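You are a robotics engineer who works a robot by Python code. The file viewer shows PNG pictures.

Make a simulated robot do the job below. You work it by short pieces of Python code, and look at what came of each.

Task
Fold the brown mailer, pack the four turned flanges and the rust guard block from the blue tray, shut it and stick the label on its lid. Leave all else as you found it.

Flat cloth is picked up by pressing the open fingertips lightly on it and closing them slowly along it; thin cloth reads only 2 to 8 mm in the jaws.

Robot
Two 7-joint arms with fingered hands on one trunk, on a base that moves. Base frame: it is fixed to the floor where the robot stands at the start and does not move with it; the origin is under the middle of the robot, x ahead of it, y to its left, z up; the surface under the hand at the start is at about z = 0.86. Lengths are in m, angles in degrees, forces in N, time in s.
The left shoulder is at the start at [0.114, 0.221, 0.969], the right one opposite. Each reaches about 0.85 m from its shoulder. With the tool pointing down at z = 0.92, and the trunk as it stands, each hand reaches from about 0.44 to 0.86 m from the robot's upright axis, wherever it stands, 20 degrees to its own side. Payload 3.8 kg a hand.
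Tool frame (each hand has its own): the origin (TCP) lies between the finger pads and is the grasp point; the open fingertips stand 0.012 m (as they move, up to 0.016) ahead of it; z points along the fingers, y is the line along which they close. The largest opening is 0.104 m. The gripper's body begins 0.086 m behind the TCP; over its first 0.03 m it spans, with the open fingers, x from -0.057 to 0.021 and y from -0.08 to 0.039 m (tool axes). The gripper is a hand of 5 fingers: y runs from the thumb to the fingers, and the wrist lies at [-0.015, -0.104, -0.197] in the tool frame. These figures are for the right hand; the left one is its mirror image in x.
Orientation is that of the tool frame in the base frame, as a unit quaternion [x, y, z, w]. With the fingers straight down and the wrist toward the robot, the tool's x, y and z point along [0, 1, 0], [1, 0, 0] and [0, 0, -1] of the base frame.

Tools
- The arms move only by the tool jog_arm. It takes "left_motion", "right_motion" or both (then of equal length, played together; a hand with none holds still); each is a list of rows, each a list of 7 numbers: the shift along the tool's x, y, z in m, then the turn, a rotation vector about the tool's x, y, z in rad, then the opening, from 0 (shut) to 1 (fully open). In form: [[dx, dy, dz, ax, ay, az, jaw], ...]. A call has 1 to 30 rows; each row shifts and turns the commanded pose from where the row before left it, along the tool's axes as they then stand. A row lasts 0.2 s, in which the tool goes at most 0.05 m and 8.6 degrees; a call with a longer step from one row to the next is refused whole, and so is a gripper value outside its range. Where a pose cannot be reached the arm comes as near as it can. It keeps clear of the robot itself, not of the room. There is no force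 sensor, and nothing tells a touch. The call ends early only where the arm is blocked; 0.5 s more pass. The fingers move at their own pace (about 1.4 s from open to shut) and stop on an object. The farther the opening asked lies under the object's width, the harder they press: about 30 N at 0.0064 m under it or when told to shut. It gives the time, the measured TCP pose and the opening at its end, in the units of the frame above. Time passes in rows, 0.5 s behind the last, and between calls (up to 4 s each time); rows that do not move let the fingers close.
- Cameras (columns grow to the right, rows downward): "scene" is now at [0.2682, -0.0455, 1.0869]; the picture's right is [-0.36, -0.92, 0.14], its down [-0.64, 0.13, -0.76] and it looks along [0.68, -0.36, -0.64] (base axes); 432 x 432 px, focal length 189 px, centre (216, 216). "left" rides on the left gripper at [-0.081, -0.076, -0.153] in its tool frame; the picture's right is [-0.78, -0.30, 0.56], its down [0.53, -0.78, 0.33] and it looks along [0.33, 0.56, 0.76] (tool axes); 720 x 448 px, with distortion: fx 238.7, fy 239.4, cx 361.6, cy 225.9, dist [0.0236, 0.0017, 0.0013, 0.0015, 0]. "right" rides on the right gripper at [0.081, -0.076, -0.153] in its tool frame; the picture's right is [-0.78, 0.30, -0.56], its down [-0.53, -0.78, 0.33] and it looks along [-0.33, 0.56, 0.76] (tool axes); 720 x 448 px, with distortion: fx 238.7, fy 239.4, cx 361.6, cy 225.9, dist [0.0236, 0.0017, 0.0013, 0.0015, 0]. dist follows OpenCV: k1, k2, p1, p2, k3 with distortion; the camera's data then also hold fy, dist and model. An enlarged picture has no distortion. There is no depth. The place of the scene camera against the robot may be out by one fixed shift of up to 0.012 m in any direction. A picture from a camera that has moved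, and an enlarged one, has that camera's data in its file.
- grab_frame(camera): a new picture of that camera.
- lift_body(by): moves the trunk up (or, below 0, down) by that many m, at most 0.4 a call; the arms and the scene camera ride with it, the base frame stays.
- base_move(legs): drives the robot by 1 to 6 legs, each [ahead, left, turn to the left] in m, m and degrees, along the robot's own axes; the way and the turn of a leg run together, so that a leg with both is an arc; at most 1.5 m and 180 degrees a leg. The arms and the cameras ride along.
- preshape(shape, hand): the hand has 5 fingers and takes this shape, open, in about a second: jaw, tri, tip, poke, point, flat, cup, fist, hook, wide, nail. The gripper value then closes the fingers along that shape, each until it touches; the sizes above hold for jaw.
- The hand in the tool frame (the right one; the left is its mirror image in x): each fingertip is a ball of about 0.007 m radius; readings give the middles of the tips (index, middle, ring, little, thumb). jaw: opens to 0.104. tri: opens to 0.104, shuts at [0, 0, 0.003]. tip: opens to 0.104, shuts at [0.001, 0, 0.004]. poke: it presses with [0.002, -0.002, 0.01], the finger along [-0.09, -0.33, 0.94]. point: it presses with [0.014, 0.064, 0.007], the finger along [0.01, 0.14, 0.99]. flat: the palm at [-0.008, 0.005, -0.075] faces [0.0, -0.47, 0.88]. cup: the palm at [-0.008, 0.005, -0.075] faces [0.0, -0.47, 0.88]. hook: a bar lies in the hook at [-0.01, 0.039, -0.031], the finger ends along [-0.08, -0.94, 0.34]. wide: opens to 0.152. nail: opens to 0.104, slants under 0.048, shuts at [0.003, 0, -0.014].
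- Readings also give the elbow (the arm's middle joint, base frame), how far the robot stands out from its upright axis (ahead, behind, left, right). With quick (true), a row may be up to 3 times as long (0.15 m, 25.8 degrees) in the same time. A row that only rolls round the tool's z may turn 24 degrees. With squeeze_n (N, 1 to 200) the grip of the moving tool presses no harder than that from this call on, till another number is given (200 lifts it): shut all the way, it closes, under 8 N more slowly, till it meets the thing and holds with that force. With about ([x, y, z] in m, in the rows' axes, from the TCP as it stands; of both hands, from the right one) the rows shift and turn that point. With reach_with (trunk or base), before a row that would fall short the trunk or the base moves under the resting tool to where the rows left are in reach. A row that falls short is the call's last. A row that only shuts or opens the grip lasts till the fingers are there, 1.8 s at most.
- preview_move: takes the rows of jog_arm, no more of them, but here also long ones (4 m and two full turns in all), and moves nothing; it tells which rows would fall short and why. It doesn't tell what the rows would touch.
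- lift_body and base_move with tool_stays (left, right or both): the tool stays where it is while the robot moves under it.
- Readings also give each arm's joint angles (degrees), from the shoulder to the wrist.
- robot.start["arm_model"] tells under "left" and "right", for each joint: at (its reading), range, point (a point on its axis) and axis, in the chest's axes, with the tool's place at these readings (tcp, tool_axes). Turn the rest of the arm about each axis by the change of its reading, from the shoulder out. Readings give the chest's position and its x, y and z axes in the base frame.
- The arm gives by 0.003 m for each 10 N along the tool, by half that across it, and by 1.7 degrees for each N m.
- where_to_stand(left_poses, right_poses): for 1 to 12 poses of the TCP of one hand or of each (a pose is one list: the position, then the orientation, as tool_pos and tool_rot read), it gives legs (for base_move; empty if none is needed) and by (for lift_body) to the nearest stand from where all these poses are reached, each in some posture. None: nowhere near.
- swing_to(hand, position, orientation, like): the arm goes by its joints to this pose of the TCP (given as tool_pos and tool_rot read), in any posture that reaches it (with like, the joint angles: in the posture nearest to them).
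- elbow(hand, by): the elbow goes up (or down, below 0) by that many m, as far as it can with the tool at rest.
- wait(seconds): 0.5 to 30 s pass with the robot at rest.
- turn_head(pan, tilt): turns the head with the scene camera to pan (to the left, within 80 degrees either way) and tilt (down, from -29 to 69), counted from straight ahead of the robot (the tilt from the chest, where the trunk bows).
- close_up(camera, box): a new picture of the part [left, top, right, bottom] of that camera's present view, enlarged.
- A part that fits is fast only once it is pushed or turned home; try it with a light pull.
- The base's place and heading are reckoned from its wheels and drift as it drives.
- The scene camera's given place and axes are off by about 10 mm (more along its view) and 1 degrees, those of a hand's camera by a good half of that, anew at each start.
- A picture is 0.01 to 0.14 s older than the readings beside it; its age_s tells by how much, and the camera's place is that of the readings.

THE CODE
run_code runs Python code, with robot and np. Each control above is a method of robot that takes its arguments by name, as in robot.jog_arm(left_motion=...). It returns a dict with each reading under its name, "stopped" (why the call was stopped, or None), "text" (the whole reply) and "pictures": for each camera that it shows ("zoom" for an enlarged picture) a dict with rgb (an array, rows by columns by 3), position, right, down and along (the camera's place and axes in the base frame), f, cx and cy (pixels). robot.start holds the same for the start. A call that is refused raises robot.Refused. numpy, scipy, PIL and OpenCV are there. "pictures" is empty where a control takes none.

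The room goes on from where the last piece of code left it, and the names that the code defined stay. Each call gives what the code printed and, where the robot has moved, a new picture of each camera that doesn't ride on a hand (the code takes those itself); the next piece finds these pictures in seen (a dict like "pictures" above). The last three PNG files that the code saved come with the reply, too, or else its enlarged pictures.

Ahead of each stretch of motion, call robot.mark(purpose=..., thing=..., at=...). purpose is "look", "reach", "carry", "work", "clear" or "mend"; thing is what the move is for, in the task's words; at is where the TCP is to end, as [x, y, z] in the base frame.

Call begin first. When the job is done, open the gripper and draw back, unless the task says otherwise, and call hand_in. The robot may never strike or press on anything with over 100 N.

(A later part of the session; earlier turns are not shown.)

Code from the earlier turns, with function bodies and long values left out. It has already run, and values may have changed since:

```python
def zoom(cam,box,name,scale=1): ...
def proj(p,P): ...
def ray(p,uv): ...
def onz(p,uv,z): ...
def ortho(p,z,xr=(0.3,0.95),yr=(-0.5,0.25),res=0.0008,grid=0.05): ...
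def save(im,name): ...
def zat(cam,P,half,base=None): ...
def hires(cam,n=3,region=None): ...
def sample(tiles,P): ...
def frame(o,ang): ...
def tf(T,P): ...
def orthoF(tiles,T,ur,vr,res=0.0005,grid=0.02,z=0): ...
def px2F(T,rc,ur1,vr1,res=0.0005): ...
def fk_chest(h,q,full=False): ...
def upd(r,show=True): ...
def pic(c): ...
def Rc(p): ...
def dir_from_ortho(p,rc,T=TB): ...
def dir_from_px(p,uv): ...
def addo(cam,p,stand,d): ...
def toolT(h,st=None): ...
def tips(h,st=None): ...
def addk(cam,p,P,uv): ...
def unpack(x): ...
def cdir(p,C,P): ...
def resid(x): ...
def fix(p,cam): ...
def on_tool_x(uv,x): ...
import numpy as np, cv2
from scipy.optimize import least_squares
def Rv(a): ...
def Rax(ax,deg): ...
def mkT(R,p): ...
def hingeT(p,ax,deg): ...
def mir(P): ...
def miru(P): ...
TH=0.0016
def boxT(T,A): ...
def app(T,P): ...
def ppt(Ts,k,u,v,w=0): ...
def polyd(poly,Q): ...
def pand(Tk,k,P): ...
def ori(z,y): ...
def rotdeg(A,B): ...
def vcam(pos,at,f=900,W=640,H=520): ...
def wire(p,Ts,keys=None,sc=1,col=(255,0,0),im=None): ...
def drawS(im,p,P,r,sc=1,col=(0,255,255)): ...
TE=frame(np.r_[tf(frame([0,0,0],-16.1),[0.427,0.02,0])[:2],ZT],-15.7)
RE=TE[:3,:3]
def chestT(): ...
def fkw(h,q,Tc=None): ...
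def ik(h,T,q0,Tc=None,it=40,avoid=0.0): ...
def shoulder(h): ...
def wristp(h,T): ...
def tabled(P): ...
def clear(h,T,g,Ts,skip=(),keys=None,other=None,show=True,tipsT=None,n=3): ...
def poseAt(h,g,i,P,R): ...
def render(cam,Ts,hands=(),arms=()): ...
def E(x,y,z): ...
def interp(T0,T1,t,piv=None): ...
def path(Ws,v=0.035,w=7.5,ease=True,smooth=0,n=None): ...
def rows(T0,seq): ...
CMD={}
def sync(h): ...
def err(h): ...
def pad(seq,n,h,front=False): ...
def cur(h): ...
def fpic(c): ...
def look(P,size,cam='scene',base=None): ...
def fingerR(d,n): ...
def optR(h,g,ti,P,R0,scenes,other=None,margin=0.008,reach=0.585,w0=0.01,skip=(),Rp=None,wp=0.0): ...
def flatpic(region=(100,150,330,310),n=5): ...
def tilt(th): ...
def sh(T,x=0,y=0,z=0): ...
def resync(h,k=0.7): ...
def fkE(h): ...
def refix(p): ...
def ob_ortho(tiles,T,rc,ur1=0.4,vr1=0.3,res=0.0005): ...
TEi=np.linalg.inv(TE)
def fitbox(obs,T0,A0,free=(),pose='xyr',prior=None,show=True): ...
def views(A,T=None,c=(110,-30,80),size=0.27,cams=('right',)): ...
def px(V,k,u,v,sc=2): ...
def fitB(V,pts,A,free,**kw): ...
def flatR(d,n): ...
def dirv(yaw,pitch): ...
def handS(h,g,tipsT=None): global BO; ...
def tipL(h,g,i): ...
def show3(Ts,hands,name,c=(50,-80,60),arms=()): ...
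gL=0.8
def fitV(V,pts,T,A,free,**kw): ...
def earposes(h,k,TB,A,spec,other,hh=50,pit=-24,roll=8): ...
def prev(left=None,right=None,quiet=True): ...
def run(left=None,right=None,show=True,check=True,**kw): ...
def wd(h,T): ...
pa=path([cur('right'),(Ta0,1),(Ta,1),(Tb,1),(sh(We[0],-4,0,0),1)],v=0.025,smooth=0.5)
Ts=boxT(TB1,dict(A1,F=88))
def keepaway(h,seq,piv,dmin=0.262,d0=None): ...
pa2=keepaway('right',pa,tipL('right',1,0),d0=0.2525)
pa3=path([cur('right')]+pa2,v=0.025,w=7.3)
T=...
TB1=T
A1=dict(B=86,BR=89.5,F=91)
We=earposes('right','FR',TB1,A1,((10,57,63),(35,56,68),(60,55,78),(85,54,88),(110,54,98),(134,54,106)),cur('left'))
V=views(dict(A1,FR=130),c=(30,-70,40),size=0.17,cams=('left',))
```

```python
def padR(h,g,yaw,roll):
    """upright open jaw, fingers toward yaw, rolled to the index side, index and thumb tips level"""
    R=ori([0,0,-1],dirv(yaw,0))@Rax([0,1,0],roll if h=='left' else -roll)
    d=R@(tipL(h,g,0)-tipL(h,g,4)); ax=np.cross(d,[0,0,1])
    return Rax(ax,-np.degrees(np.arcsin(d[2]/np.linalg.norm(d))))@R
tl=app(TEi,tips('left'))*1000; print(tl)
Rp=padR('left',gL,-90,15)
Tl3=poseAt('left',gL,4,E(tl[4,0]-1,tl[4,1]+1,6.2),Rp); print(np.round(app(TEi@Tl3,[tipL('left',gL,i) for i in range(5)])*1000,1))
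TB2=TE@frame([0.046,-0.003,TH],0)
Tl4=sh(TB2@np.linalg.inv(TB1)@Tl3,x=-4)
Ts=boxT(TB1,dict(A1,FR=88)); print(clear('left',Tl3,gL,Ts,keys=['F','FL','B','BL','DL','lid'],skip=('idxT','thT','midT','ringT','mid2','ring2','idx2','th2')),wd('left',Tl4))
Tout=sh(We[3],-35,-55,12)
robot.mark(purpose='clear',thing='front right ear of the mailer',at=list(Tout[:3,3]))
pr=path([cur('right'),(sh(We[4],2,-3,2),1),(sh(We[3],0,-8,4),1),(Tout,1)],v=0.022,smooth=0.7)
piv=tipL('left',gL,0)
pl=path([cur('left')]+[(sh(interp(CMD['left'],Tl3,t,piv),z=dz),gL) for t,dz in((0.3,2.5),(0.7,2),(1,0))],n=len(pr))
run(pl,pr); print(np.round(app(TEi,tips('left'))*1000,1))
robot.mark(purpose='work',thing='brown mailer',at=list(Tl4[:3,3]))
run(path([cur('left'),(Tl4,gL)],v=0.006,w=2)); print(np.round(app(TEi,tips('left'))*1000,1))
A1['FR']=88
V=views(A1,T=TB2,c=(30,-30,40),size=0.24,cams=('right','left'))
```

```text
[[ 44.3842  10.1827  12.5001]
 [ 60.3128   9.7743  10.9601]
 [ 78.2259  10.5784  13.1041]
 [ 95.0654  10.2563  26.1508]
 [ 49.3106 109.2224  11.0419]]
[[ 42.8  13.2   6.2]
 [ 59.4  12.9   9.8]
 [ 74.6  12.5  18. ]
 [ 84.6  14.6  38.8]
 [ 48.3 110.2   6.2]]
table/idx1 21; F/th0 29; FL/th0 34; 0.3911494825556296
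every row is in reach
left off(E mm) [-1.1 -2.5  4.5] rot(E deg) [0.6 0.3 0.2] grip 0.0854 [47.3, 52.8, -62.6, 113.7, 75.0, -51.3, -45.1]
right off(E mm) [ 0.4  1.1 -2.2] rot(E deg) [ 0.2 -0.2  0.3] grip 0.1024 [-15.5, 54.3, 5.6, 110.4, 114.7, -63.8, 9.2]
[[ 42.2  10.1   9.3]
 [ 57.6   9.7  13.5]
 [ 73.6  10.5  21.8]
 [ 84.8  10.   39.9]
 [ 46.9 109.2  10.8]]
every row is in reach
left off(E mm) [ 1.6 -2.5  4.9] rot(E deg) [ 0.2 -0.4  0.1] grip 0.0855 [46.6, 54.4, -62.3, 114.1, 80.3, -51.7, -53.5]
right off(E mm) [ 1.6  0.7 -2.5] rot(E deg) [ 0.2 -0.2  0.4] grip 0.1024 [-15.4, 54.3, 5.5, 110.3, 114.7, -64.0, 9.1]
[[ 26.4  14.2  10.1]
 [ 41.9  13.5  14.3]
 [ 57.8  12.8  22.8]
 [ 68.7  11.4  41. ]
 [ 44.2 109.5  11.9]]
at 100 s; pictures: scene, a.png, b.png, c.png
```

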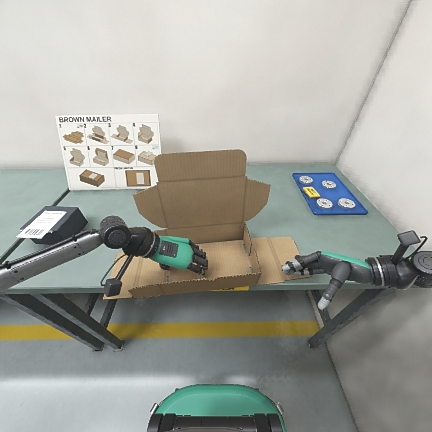

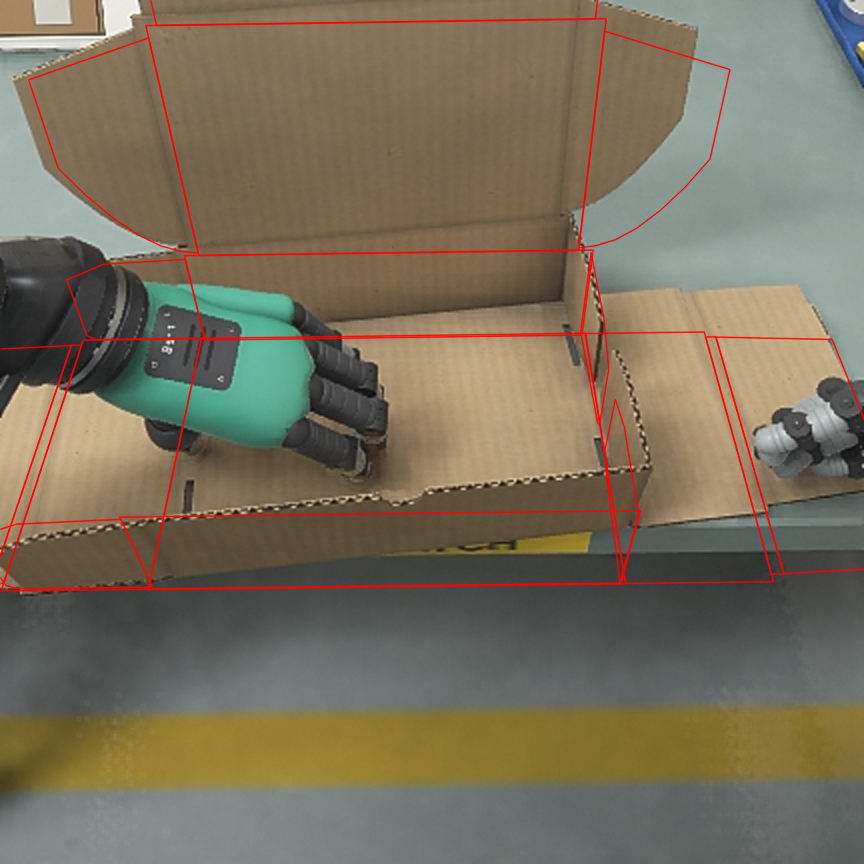

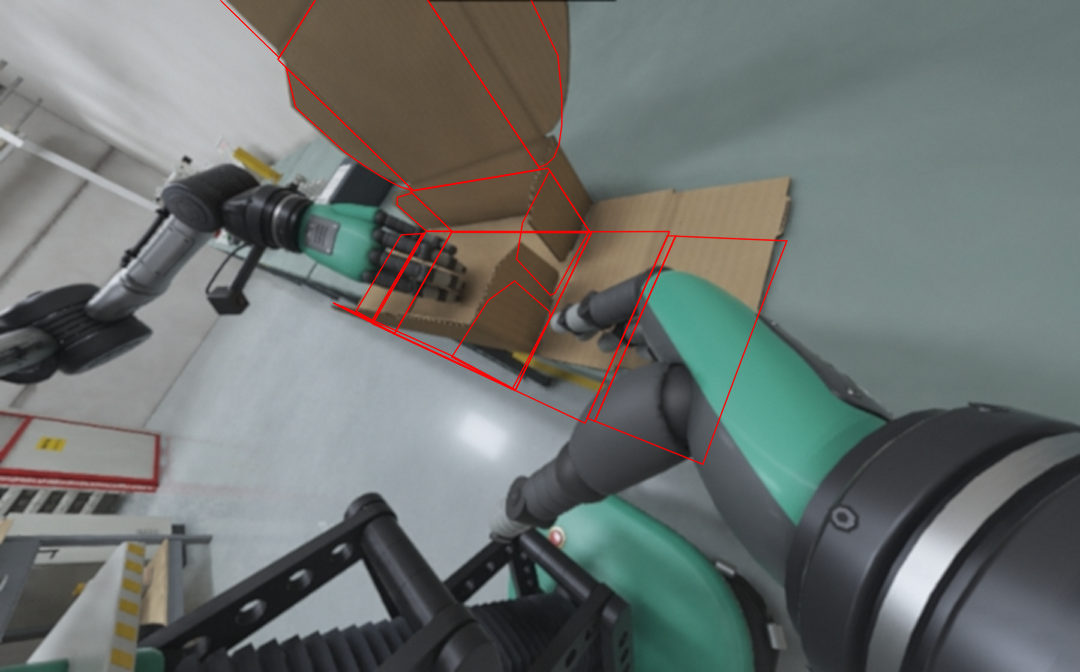

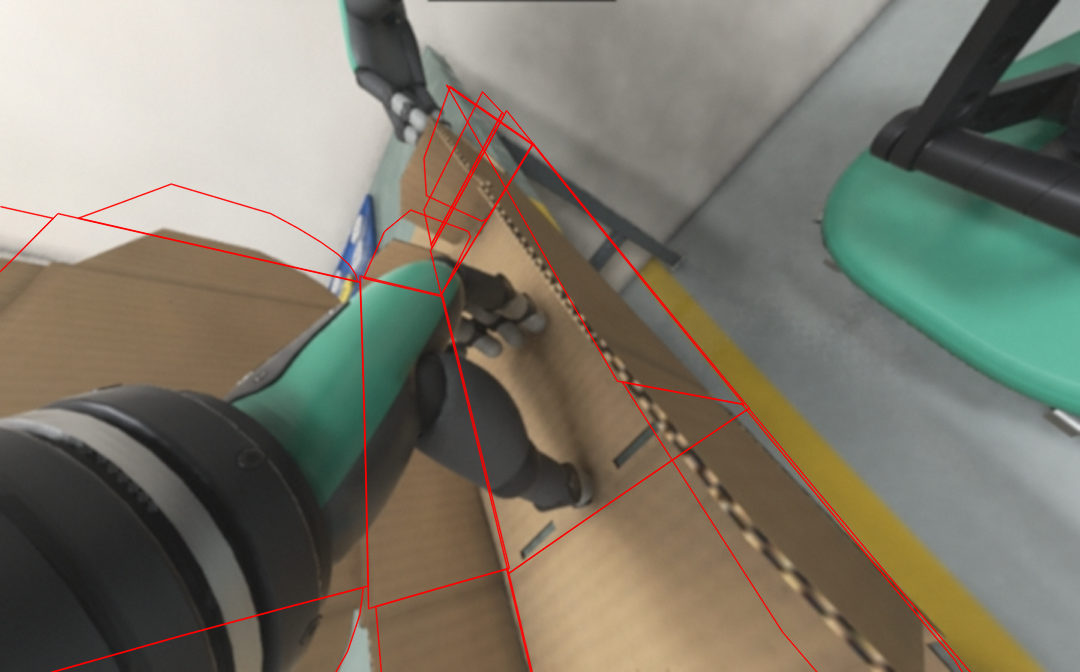

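```python
T,A=fitV(V,[('scene',(569,213),('B',155,-120.8)),('scene',(571,344),('base',41.8,-116.7)),('scene',(678,288),('oR',80.5,-199)),('scene',(798,285),('iR',73,-278)),('scene',(768,512),('oR',-80.5,-199)),('scene',(649,467),('F',-154,-120.8)),('scene',(697,29),('DR',278.5,-178)),('scene',(14,78),('DL',278.5,178)),('scene',(615,351),('FR',-136,-195)),('scene',(601,323),('BR',136,-195)),
 ('left',(537,540),('base',41.8,116.7))],TB1,A1,('B','F','FR','BR'))
TB1=T; A1=A
TB2=TE@frame([0.045,-0.004,TH],-0.5); Ts2=boxT(TB2,dict(A1,F=88))
S,N=handS('left',gL)
def gaps(T):
    P=app(T,S[:,:3]); L=app(np.linalg.inv(Ts2['F']),P); d=np.where(L[:,0]>-0.154,L[:,2]-S[:,3],np.hypot(L[:,0]+0.154,L[:,2])-S[:,3])
    a=np.array([n.startswith('idx') for n in N]); b=np.array([n.startswith('th') for n in N])
    return d[a].min(),d[b].min(),L[a][d[a].argmin(),:2],L[b][d[b].argmin(),:2]
def mkp(x): return poseAt('left',gL,0,E(x[0],-48,19),ori([0,0,-1],dirv(-90+x[1],0))@Rax([0,1,0],-3))
s=least_squares(lambda x:np.array(gaps(mkp(x))[:2])*1000,[-10,0]); Tq=mkp(s.x); print(s.x,gaps(Tq),wd('left',Tq))
Ts=boxT(TB1,A1)
Tq0=sh(Tq,x=30)
Thold=mkT(ori([0,0,-1],dirv(-90,0)),ppt(Ts2,'base',-12,60,9))
pl=path([cur('left'),(sh(CMD['left'],z=14),gL),(Tq0,gL)],v=0.02,smooth=0.6)
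print([clear('left',T,g,Ts,n=1,keys=['F','FL','FR','B','BR','lid','DL','BL'],skip=('idxT','thT','midT','ringT','mid2','ring2','idx2','th2')) for T,g in pl])
```

```text
box E [64.6 -3.7  1.6] rpy [0.  0.  5.6] {'B': 85.8, 'BR': 88.4, 'F': 84.5, 'FR': 86.7} res mm [2.1 0.5 1.1 0.2 0.6 0.5 0.9 0.1 1.4 0.2 1.7]
[-28.9176  -1.6408] (np.float64(-4.9439619065339e-17), np.float64(1.5230872119076366e-15), array([-0.0986, -0.0446]), array([-0.1566,  0.0409])) 0.3929138934453699
['F/idx0 23;', 'F/idx0 24;', 'F/idx0 21;', 'F/idx1 17;', 'F/idx1 12;', 'F/idx1 9;']
at 100 s; pictures: none, as the robot has not moved
```

```python
def optR2(h,g,ti,P,R0,scenes,other=None,margin=0.008,reach=0.59,near=0.275,w0=0.03,skip=()):
    S,N=handS(h,g); m=~np.isin(N,skip); S=S[m]; N=N[m]
    mg=np.where([n[-1] in 'T2' for n in N],0.0,np.where([n[-1]=='1' for n in N],margin/2,margin)); s0=shoulder(h)
    if other is not None:
        S2,_=handS('left' if h=='right' else 'right',other[1]); P2=app(other[0],S2[:,:3])
    def f(x):
        T=poseAt(h,g,ti,P,Rv(x)@R0); Q=app(T,S[:,:3]); o=[w0*x]
        for Ts in scenes:
            for k in Ts: o.append(np.minimum(pand(Ts[k],k,Q)-S[:,3]-mg,0))
        o.append(np.minimum(tabled(Q)-S[:,3]-margin*0.7,0))
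        if other is not None: o.append(np.minimum((np.linalg.norm(Q[:,None]-P2[None],axis=-1)-S2[:,3][None]).min(1)-S[:,3]-0.02,0))
        d=np.linalg.norm(wristp(h,T)-s0); o.append([2*max(0,d-reach),2*max(0,near-d)])
        return np.concatenate(o)
    s=least_squares(f,np.zeros(3),max_nfev=30); return poseAt(h,g,ti,P,Rv(s.x)@R0)
def yawof(TB): return np.degrees(np.arctan2((RE.T@TB[:3,0])[1],(RE.T@TB[:3,0])[0]))
def handR(h,yaw,pit,roll,yb=0):
    """fingers toward the other side by yaw, palm toward the robot; roll>0 turns the palm up"""
    sg=1 if h=='right' else -1
    d=dirv(sg*yaw+yb,pit); n=dirv(sg*(yaw+90)+yb,0); up=np.cross(d,n)*sg
    return fingerR(d,n*np.cos(np.radians(roll))+up*np.sin(np.radians(roll)))
def pinchR(h,TB,t):
    sg=1 if h=='right' else -1; t=np.radians(t); R=TB[:3,:3]
    return ori(R@[0,sg*np.sin(t),-np.cos(t)],R@[0,sg*np.cos(t),np.sin(t)])
def sideA(s,al,ga): return {'o'+s:al,'s'+s:ga/2,'i'+s:ga/2}
def sidekeys(h,TB,A,other,u0,verbose=True):
    s='R' if h=='right' else 'L'; sg=-1 if h=='right' else 1; yb=yawof(TB); out=[]
    K=[(-9,0,'o',185,u0,handR(h,52,5,45,yb),1),(15,0,'o',185,u0,handR(h,55,0,42,yb),1),(35,0,'o',186,u0+1,handR(h,62,-5,28,yb),1),
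       (52,0,'o',188,u0+5,handR(h,72,-8,2,yb),1),(58,12,'i',222,-50,handR(h,82,-8,-35,yb),0.88),(64,32,'i',260,-30,handR(h,88,-6,-75,yb),0.74),
       (80,42,'i',263,-20,pinchR(h,TB,58),0.68),(90,50,'i',263,-20,pinchR(h,TB,50),0.66),(90,70,'i',263,-20,pinchR(h,TB,38),0.66)]
    for al,ga,k,v,u,R0,g in K:
        Ts=boxT(TB,dict(A,**sideA(s,al,ga))); P=ppt(Ts,k+s,u,sg*v,-9.5)
        T=optR2(h,g,0,P,R0,[Ts],other=other) if al<70 else poseAt(h,g,0,P,R0); out.append((T,g,Ts))
        if verbose: print(al,ga,clear(h,T,g,Ts,skip=('idxT',),other=other,n=4),round(rotdeg(R0,T[:3,:3])),round(float(wd(h,T)),3),np.round(app(np.linalg.inv(TB)@T,[tipL(h,g,0),tipL(h,g,4)])*1000).tolist())
    return out
A2=dict(A1)
KS=sidekeys('right',TB2,A2,(Thold,gL),-68)
for i,n in ((0,'a'),(4,'b'),(8,'c')): show3(KS[i][2],[('right',*KS[i][:2]),('left',Thold,gL)],n+'.png',c=(20,-120,60))
Tw=sh(KS[0][0],-45,-10,0)
Ts=boxT(TB1,A1)
pr=path([cur('right'),(sh(interp(CMD['right'],Tw,0.55),-50,-10,35),1),(Tw,1)],v=0.03,smooth=0.7)
pr=keepaway('right',pr,tipL('right',1,0),0.27)
print([clear('right',T,g,Ts,n=1) for T,g in pr])
prev(pl+[(Tq,gL)],pr+path([(Tw,1)]+[k[:2] for k in KS],v=0.05,w=20))
```

```text
-9 0 oR/idx2 0; sR/idx2 1; iR/idx1 3; table/idx2 18; 5 0.398 [[-68.0, -183.0, -19.0], [-165.0, -171.0, 47.0]]
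15 0 oR/idx2 2; sR/idx2 3; iR/idx2 5; table/idx2 19; 0 0.349 [[-68.0, -185.0, 7.0], [-162.0, -170.0, 76.0]]
35 0 oR/idx2 4; sR/idx2 6; iR/idx2 8; table/mid2 22; 0 0.339 [[-67.0, -180.0, 28.0], [-173.0, -166.0, 78.0]]
52 0 oR/idx2 6; sR/idx2 7; iR/idx2 10; table/litT 13; 0 0.37 [[-63.0, -170.0, 45.0], [-180.0, -176.0, 49.0]]
58 12 iR/idx2 7; sR/midT 8; oR/midT 12; table/palm 37; 0 0.435 [[-50.0, -180.0, 82.0], [-133.0, -215.0, 27.0]]
64 32 iR/midT 1; table/wrist 38; oR/thT 40; sR/thT 40; 0 0.48 [[-30.0, -160.0, 129.0], [-48.0, -201.0, 49.0]]
80 42 iR/midT 0; oR/thT 15; sR/thT 17; FR/thT 25; 0 0.476 [[-20.0, -112.0, 134.0], [-14.0, -158.0, 62.0]]
90 50 iR/midT 0; FR/thT 3; oR/thT 5; sR/thT 10; 0 0.456 [[-20.0, -82.0, 125.0], [-14.0, -136.0, 62.0]]
90 70 iR/midT 0; FR/thT 1; oR/thT 3; sR/th2 11; 0 0.437 [[-20.0, -68.0, 108.0], [-14.0, -134.0, 58.0]]
['iR/litT 17;', 'table/litT 17;', 'table/litT 30;', 'table/litT 48;', 'table/mid1 63;', 'table/mid2 74;', 'table/mid2 73;', 'table/idxT 66;', 'table/idxT 61;', 'table/idxT 59;', 'table/idxT 59;']
every row is in reach
at 100 s; pictures: scene, a.png, b.png, c.png
```

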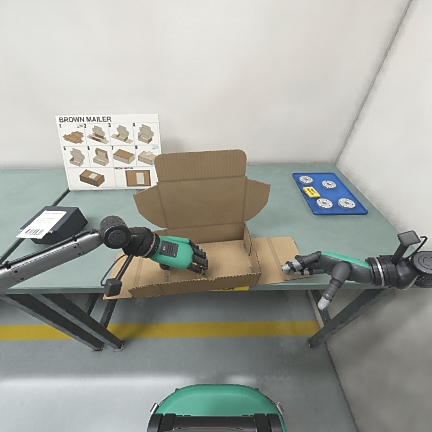

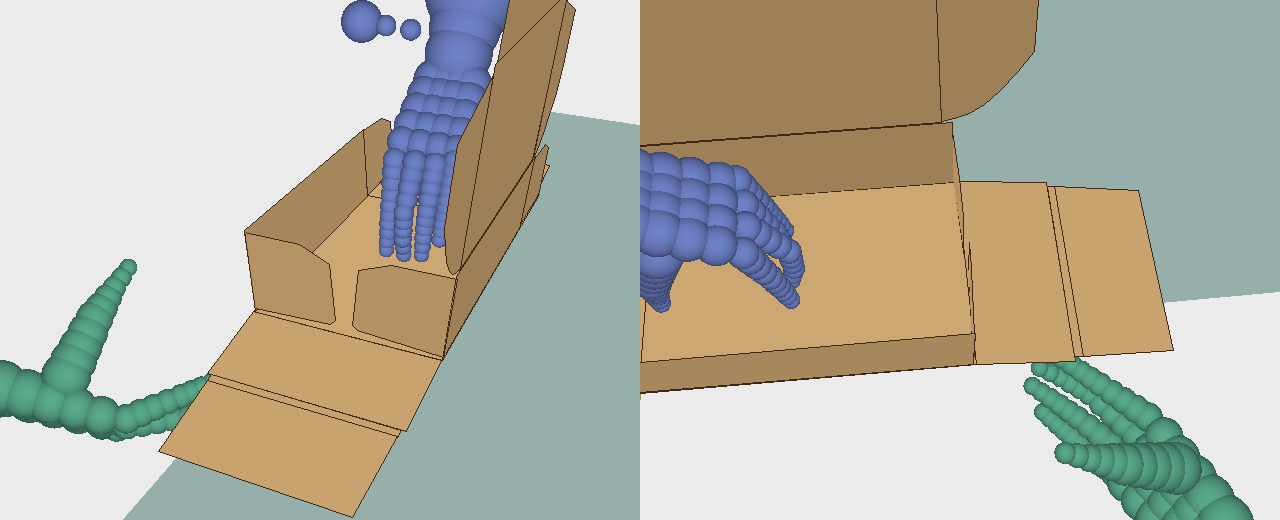

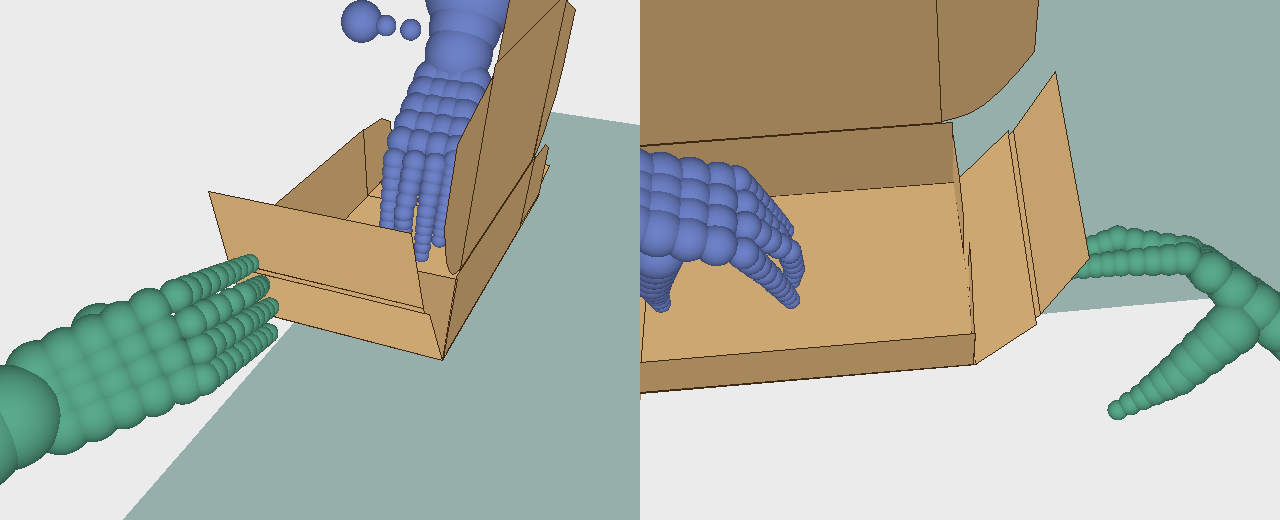

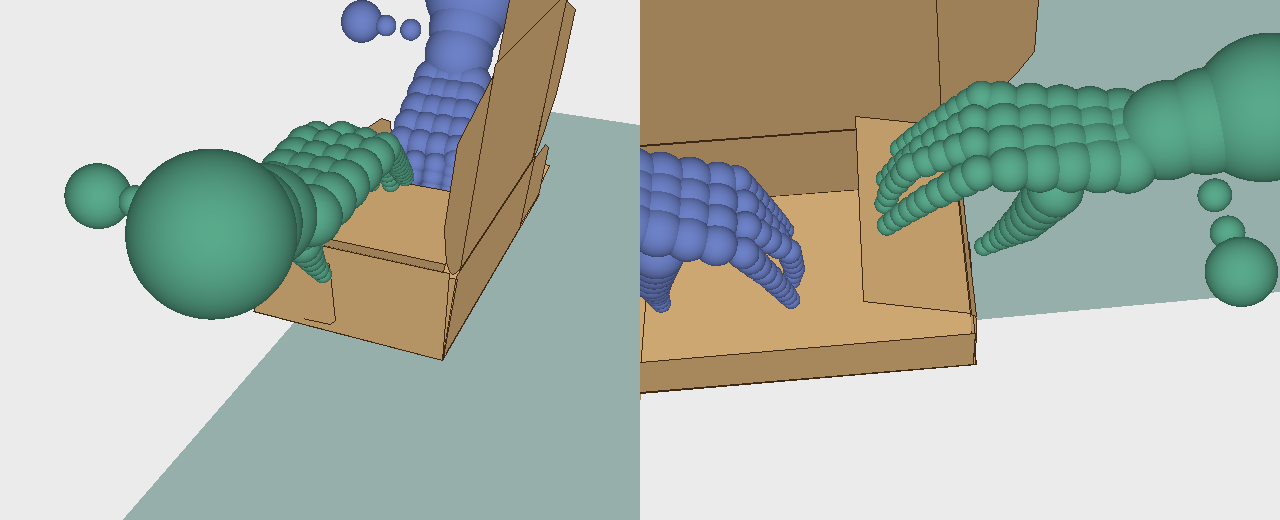

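```python
pl=path([cur('left'),(sh(CMD['left'],z=14),gL),(Tq0,gL)],smooth=0.6,n=8)
pl+=path([(Tq0,gL),(sh(Tq,x=-2),gL)],v=0.008)
pl+=path([(sh(Tq,x=-2),gL),(sh(Tq,x=22,y=10),gL),(sh(Thold,z=12),gL)],v=0.025,smooth=0.6)
robot.mark(purpose='mend',thing='brown mailer',at=list(Tq[:3,3]))
run(pl,path([cur('right')]+pr,v=0.03,w=7.3))
V=views(A1,T=TB2,c=(30,-30,40),size=0.24,cams=('right','left'))
```

```text
every row is in reach
left off(E mm) [-1.   0.8  1.8] rot(E deg) [-0.2 -0.   0.1] grip 0.0859 [51.4, 47.9, -62.0, 106.4, 87.3, -63.5, -44.1]
right off(E mm) [-0.3 -0.9 -0.7] rot(E deg) [-0.2 -0.1  0.2] grip 0.1024 [-49.1, 11.9, 10.4, 113.0, 131.4, -49.0, 9.5]
at 105 s; pictures: scene, a.png, b.png, c.png
```

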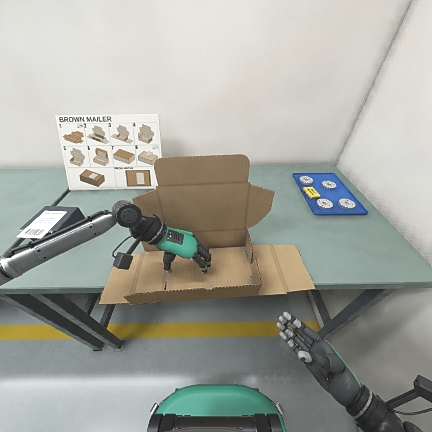

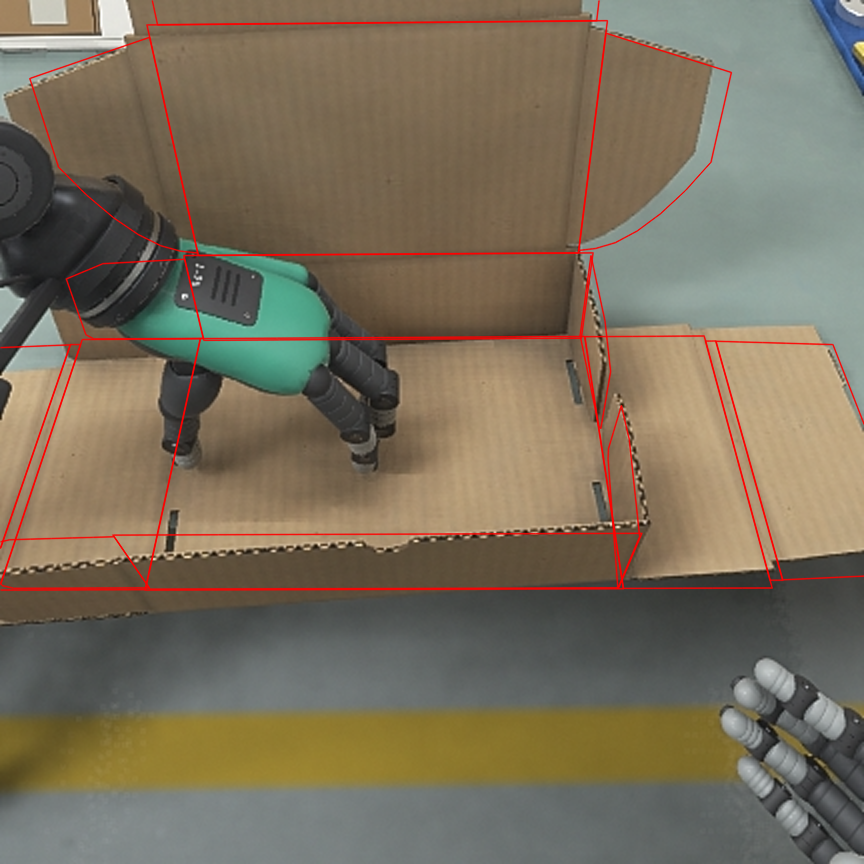

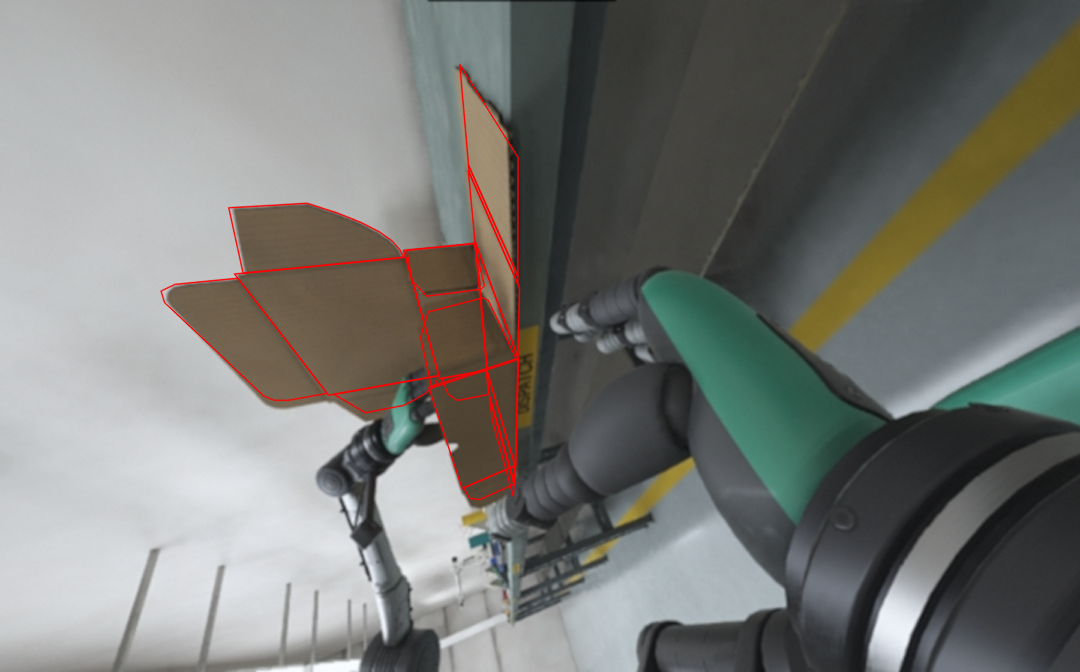

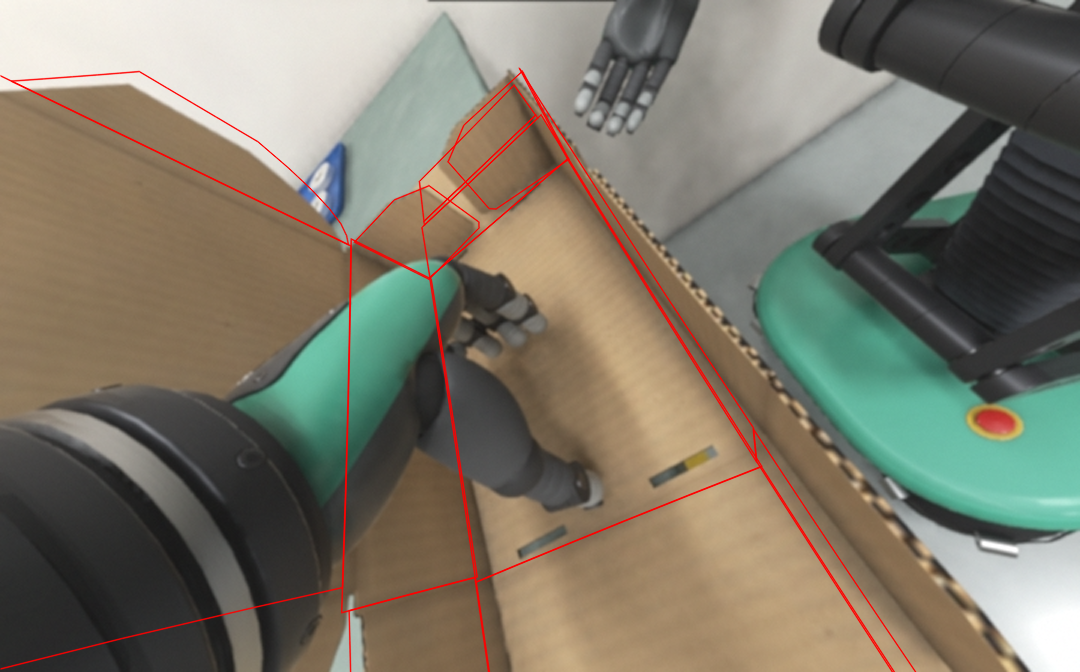

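```python
resync('left',0.7); resync('right',0.5)
T,A=fitV(V,[('scene',(579,251),('B',155,-120.8)),('scene',(574,382),('base',41.8,-116.7)),('scene',(688,324),('oR',80.5,-199)),('scene',(815,326),('iR',73,-278)),('scene',(774,568),('oR',-80.5,-199)),('scene',(646,523),('F',-154,-120.8)),('scene',(712,63),('DR',278.5,-178)),('scene',(5,95),('DL',278.5,178)),('scene',(618,397),('FR',-136,-195)),('scene',(604,361),('BR',136,-195)),
 ('left',(542,542),('base',41.8,116.7)),('left',(683,467),('base',-41.8,116.7))],TB2,A1,('B','F','FR','BR'))
TB1=T; A1=A; Ts=boxT(TB1,A1)
Thold=mkT(TB1[:3,:3]@ori([0,0,-1],[0,-1,0]),ppt(Ts,'base',-10,58,13-4.5))
KS=sidekeys('right',TB1,A1,(Thold,gL),-68)
robot.mark(purpose='reach',thing='right side wall of the mailer',at=list(KS[0][0][:3,3]))
run(path([cur('left'),(Thold,gL)],n=4),path([cur('right'),KS[0][:2]],n=4)); print(np.round(app(TEi,tips('left'))*1000,1))
robot.mark(purpose='work',thing='right side wall of the mailer',at=list(KS[3][0][:3,3]))
run(right=path([k[:2] for k in KS[:4]],v=0.012,w=7,smooth=0.7))
V=views(dict(A1,oR=52),c=(40,-110,50),size=0.2,cams=('right','left'))
```

```text
box E [41.8 -3.   1.6] rpy [0.  0.  3.3] {'B': 85.6, 'BR': 88.8, 'F': 84.7, 'FR': 86.9} res mm [2.6 0.4 1.4 0.2 0.2 1.6 0.2 1.  0.4 1.4 2.1 2.5]
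-9 0 oR/idx2 0; sR/idx2 1; iR/idx1 3; table/idx2 9; 5 0.408 [[-68.0, -183.0, -19.0], [-165.0, -171.0, 47.0]]
15 0 oR/idx2 2; sR/idx2 3; iR/idx2 5; table/idx2 11; 0 0.363 [[-68.0, -185.0, 7.0], [-162.0, -170.0, 76.0]]
35 0 oR/idx2 4; sR/idx2 6; iR/idx2 8; table/mid2 14; 0 0.354 [[-67.0, -180.0, 28.0], [-173.0, -166.0, 78.0]]
52 0 table/litT 5; oR/idx2 6; sR/idx2 7; iR/idx2 10; 2 0.38 [[-63.0, -170.0, 45.0], [-180.0, -174.0, 52.0]]
58 12 iR/idx2 7; sR/midT 8; oR/midT 12; table/palm 32; 0 0.454 [[-50.0, -180.0, 82.0], [-133.0, -215.0, 27.0]]
64 32 iR/midT 1; table/wrist 38; sR/thT 40; oR/thT 40; 0 0.498 [[-30.0, -160.0, 129.0], [-48.0, -201.0, 49.0]]
80 42 iR/midT 0; oR/thT 15; sR/thT 17; FR/thT 25; 0 0.493 [[-20.0, -112.0, 134.0], [-14.0, -158.0, 62.0]]
90 50 iR/midT 0; FR/thT 3; oR/thT 5; sR/thT 10; 0 0.473 [[-20.0, -82.0, 125.0], [-14.0, -136.0, 62.0]]
90 70 iR/midT 0; FR/thT 2; oR/thT 3; sR/th2 11; 0 0.453 [[-20.0, -68.0, 108.0], [-14.0, -134.0, 58.0]]
every row is in reach
left off(E mm) [ 0.7 -1.8  3.3] rot(E deg) [-0.7 -0.2  0. ] grip 0.0812 [49.6, 48.4, -62.4, 107.6, 84.4, -60.2, -40.5]
right off(E mm) [-1.1  1.4  0.4] rot(E deg) [ 0.1 -0.2  0.4] grip 0.1024 [-38.7, 17.5, 7.1, 109.3, 128.6, -46.2, 16.8]
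[[ 26.3   4.    9.7]
 [ 42.4   5.5  11.3]
 [ 59.7   5.4  14. ]
 [ 75.    5.7  28.7]
 [ 26.8 102.7  10.9]]
every row is in reach
left off(E mm) [ 1.  -1.8  3.8] rot(E deg) [-0.5 -0.3  0.4] grip 0.0845 [49.8, 48.5, -62.4, 107.9, 84.1, -60.4, -40.0]
right off(E mm) [ 0.3 -1.4 -1. ] rot(E deg) [0.  0.4 0.2] grip 0.1024 [-33.5, 31.0, 11.9, 116.0, 117.6, -53.6, -3.6]
at 109 s; pictures: scene, a.png, b.png, c.png
```

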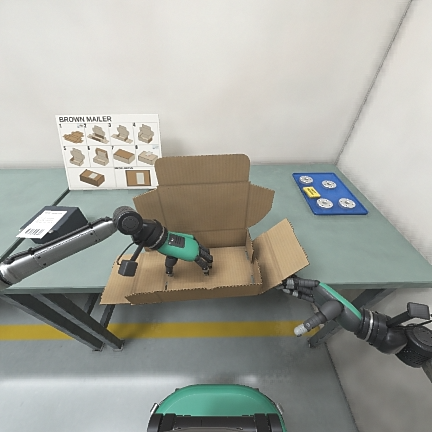

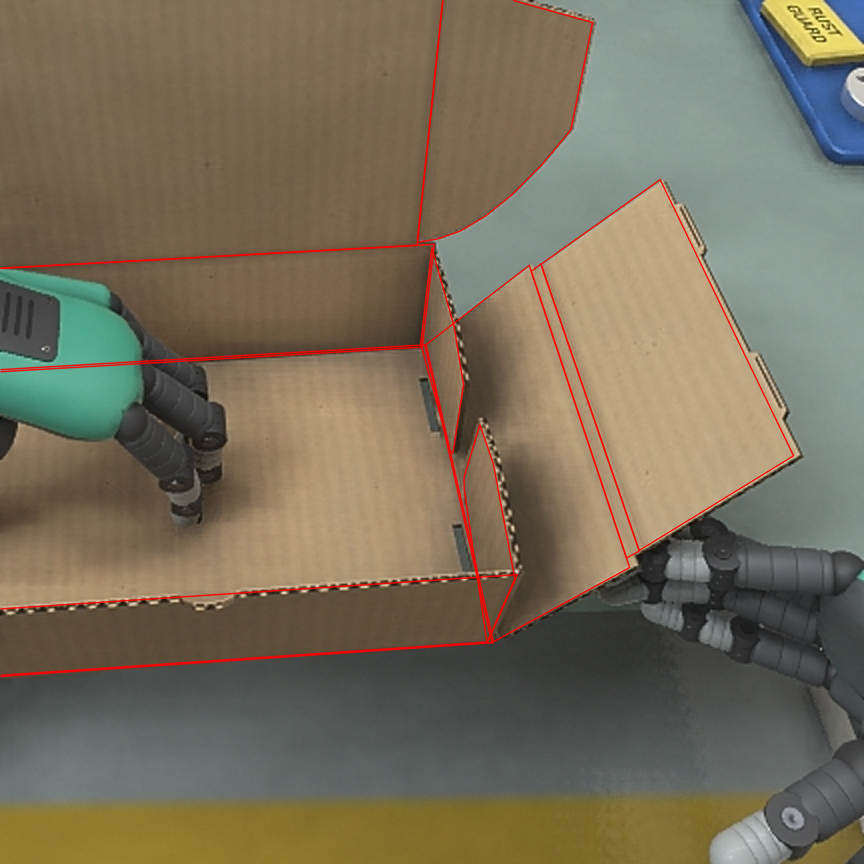

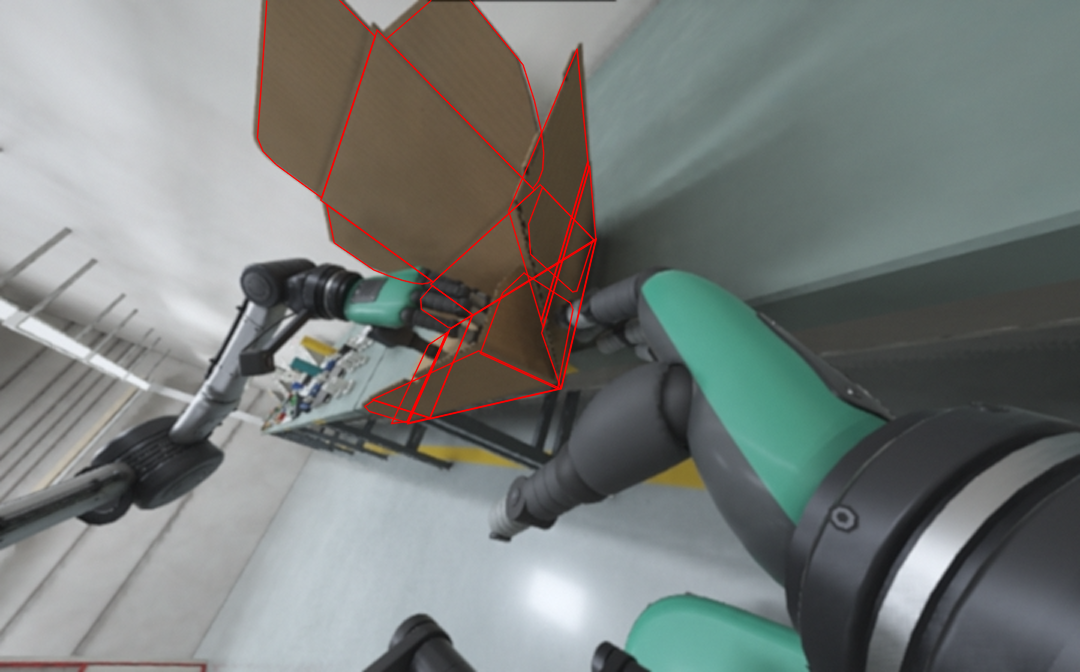

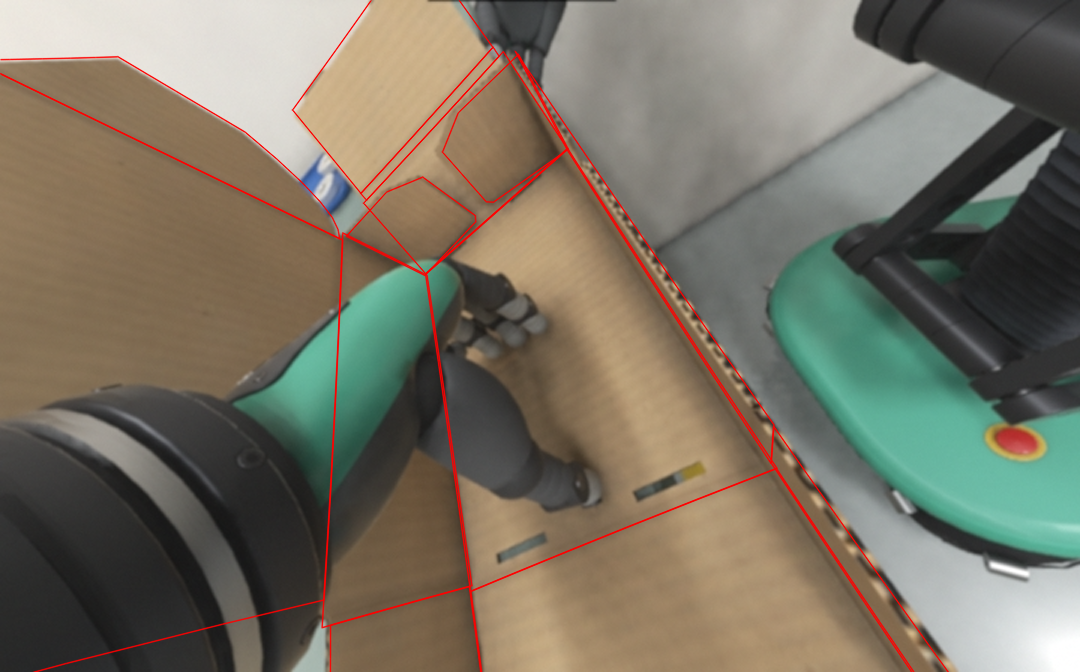

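```python
robot.mark(purpose='work',thing='right side wall of the mailer',at=list(KS[8][0][:3,3]))
piv=tipL('right',0.85,0)
Ws=[cur('right')]
for a,b in zip(KS[3:8],KS[4:9]):
    for t in(0.5,1):
        g=a[1]*(1-t)+b[1]*t; P=app(a[0],tipL('right',a[1],0))*(1-t)+app(b[0],tipL('right',b[1],0))*t
        Ws.append((poseAt('right',g,0,P,interp(a[0],b[0],t)[:3,:3]),g))
pr=path(Ws,v=0.016,w=7,smooth=0.5); print(len(pr))
run(right=pr); print(np.round(app(np.linalg.inv(TB1),tips('right'))*1000,1))
V=views(dict(A1,**sideA('R',90,70)),c=(40,-90,60),size=0.17,cams=('right','left'))
```

```text
20
every row is in reach
left off(E mm) [ 0.2 -2.   3.6] rot(E deg) [-1.  -0.2  0.4] grip 0.0815 [49.5, 48.5, -62.3, 107.8, 84.5, -60.0, -40.5]
right off(E mm) [-0.5  0.   0.7] rot(E deg) [-0.1  0.1  0.4] grip 0.0688 [18.2, 25.5, -9.2, 97.8, 101.4, -86.7, -71.3]
[[ -20.3  -66.4  109.7]
 [  -3.4  -67.1  109.7]
 [  13.5  -70.   113. ]
 [  28.5  -76.4  122.9]
 [ -14.8 -133.4   59.1]]
at 113 s; pictures: scene, a.png, b.png, c.png
```

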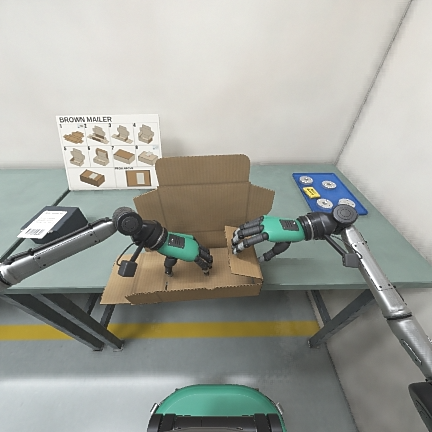

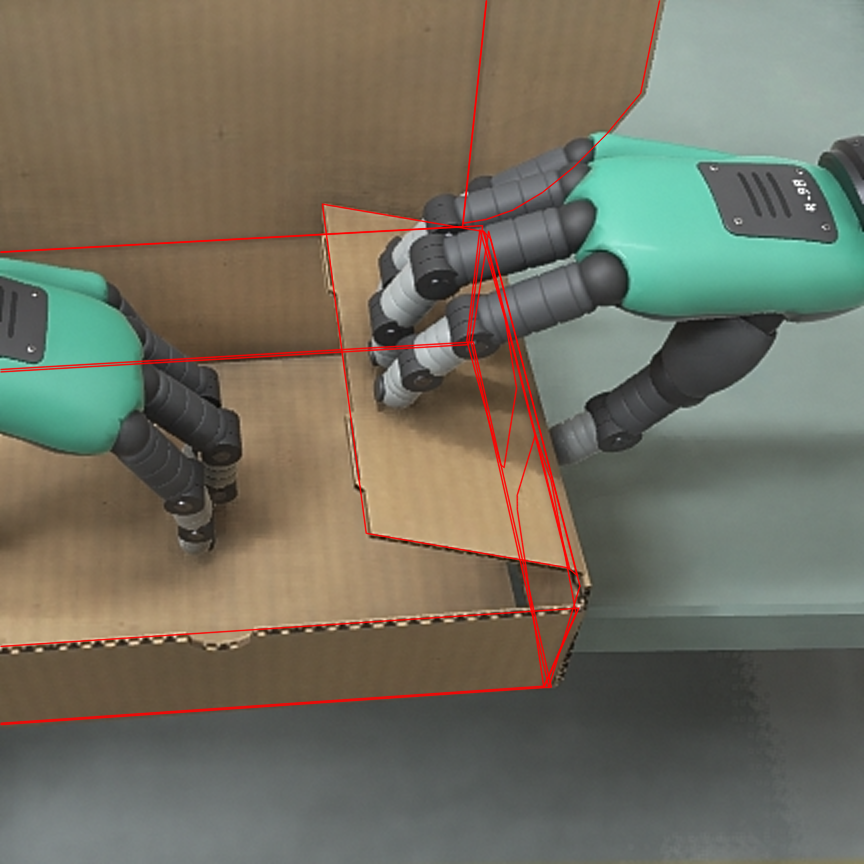

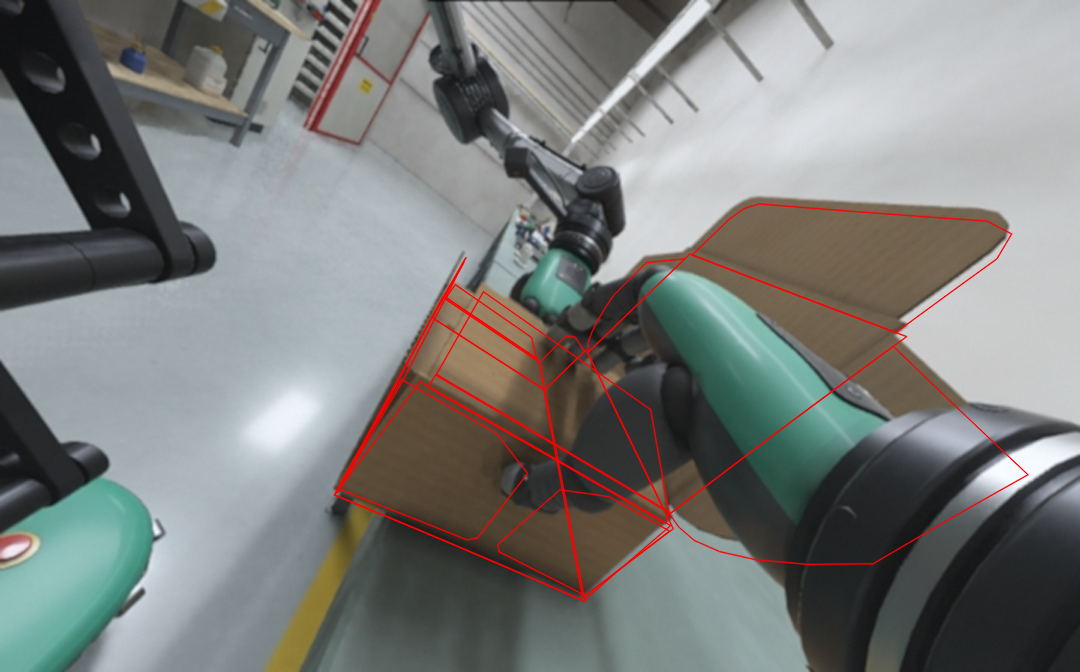

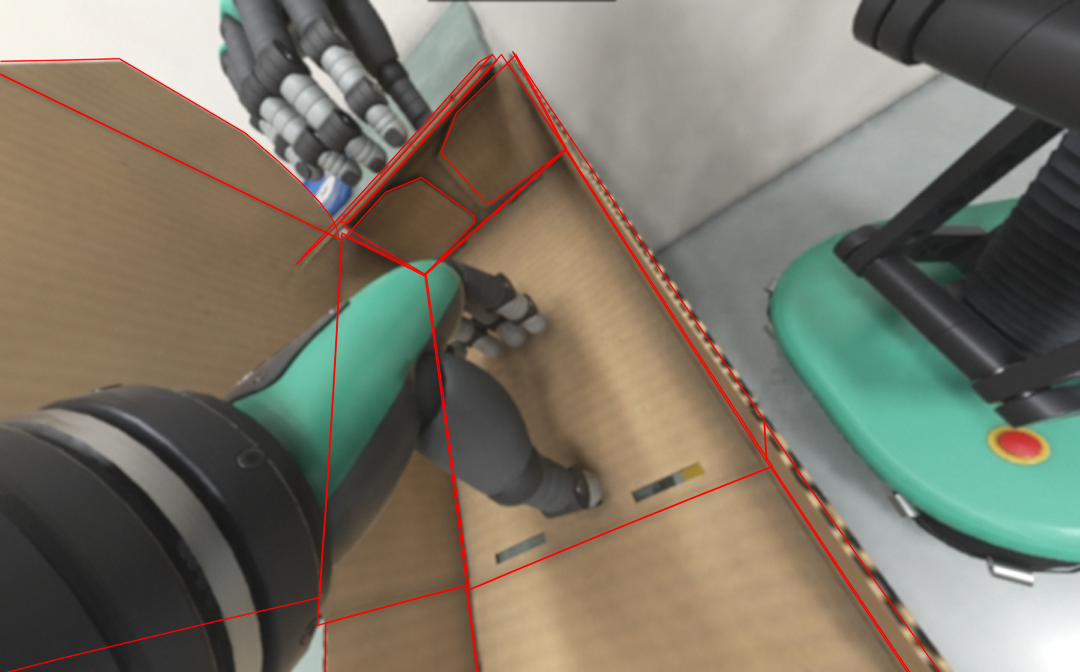

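```python
def rollkeys(h,TB,A,other,spec,u=-20,verbose=True):
    s='R' if h=='right' else 'L'; sg=-1 if h=='right' else 1; out=[]
    for ga,d,wt in spec:
        Ts=boxT(TB,dict(A,**sideA(s,90,ga))); Pf=ppt(Ts,'i'+s,u,sg*(205.5+d),-9.0); Lf=app(np.linalg.inv(TB),Pf)*1000
        dv=131.5-abs(Lf[1]); dw=Lf[2]-wt; g=(np.hypot(dv,dw)-15)/102.5; t=np.degrees(np.arctan2(dw,dv))
        T=poseAt(h,g,0,Pf,pinchR(h,TB,t)); out.append((T,g,Ts))
        if verbose: print(ga,np.round(Lf),round(g,2),round(t),clear(h,T,g,Ts,skip=('idxT','midT','thT'),other=other,n=4))
    return out
KR=rollkeys('right',TB1,A1,(Thold,gL),((90,57,55),(110,57,47),(130,56,38),(148,54,30),(163,52,25)))
robot.mark(purpose='work',thing='right side wall of the mailer',at=list(KR[-1][0][:3,3]))
pr=path([cur('right')]+[k[:2] for k in KR],v=0.009,w=5,smooth=0.5); print(len(pr))
run(right=pr); print(np.round(app(np.linalg.inv(TB1),tips('right'))*1000,1))
V=views(dict(A1,**sideA('R',90,163)),c=(40,-90,50),size=0.15,cams=('right',))
Ts=boxT(TB1,dict(A1,**sideA('R',90,163)))
z=look(ppt(Ts,'base',0,-110,30),0.075,'left'); save(cv2.resize(z['rgb'],None,fx=1.5,fy=1.5),'c.png')
```

```text
90 [-20. -61.  88.] 0.61 25 FR/th2 3; iR/ringT 4; oR/th2 5; sR/th2 8;
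110 [-20. -61.  67.] 0.57 16 FR/th2 2; oR/th2 3; iR/ringT 4; sR/th1 6;
130 [-20. -69.  48.] 0.47 9 FR/th2 1; oR/th2 3; iR/ringT 3; sR/th1 5;
148 [-20. -81.  36.] 0.35 6 FR/th2 2; iR/ringT 3; oR/th2 3; sR/th1 7;
163 [-20. -94.  29.] 0.23 6 iR/ringT 2; FR/th2 3; oR/th2 4; sR/th0 10;
10
every row is in reach
left off(E mm) [ 1.6 -2.3  5.2] rot(E deg) [-0.8 -0.2  0.4] grip 0.0849 [49.6, 48.5, -62.4, 107.9, 84.2, -60.2, -40.2]
right off(E mm) [-0.9  1.4  0.7] rot(E deg) [-0.   0.   0.3] grip 0.0372 [26.4, 31.4, -25.2, 104.1, 76.7, -87.3, -57.7]
[[ -20.7  -83.2   30.1]
 [  -3.7  -81.8   30.6]
 [  11.9  -85.8   34.2]
 [  28.1  -86.2   45.6]
 [ -15.  -132.5   25.5]]
at 117 s; pictures: scene, a.png, b.png, c.png
```

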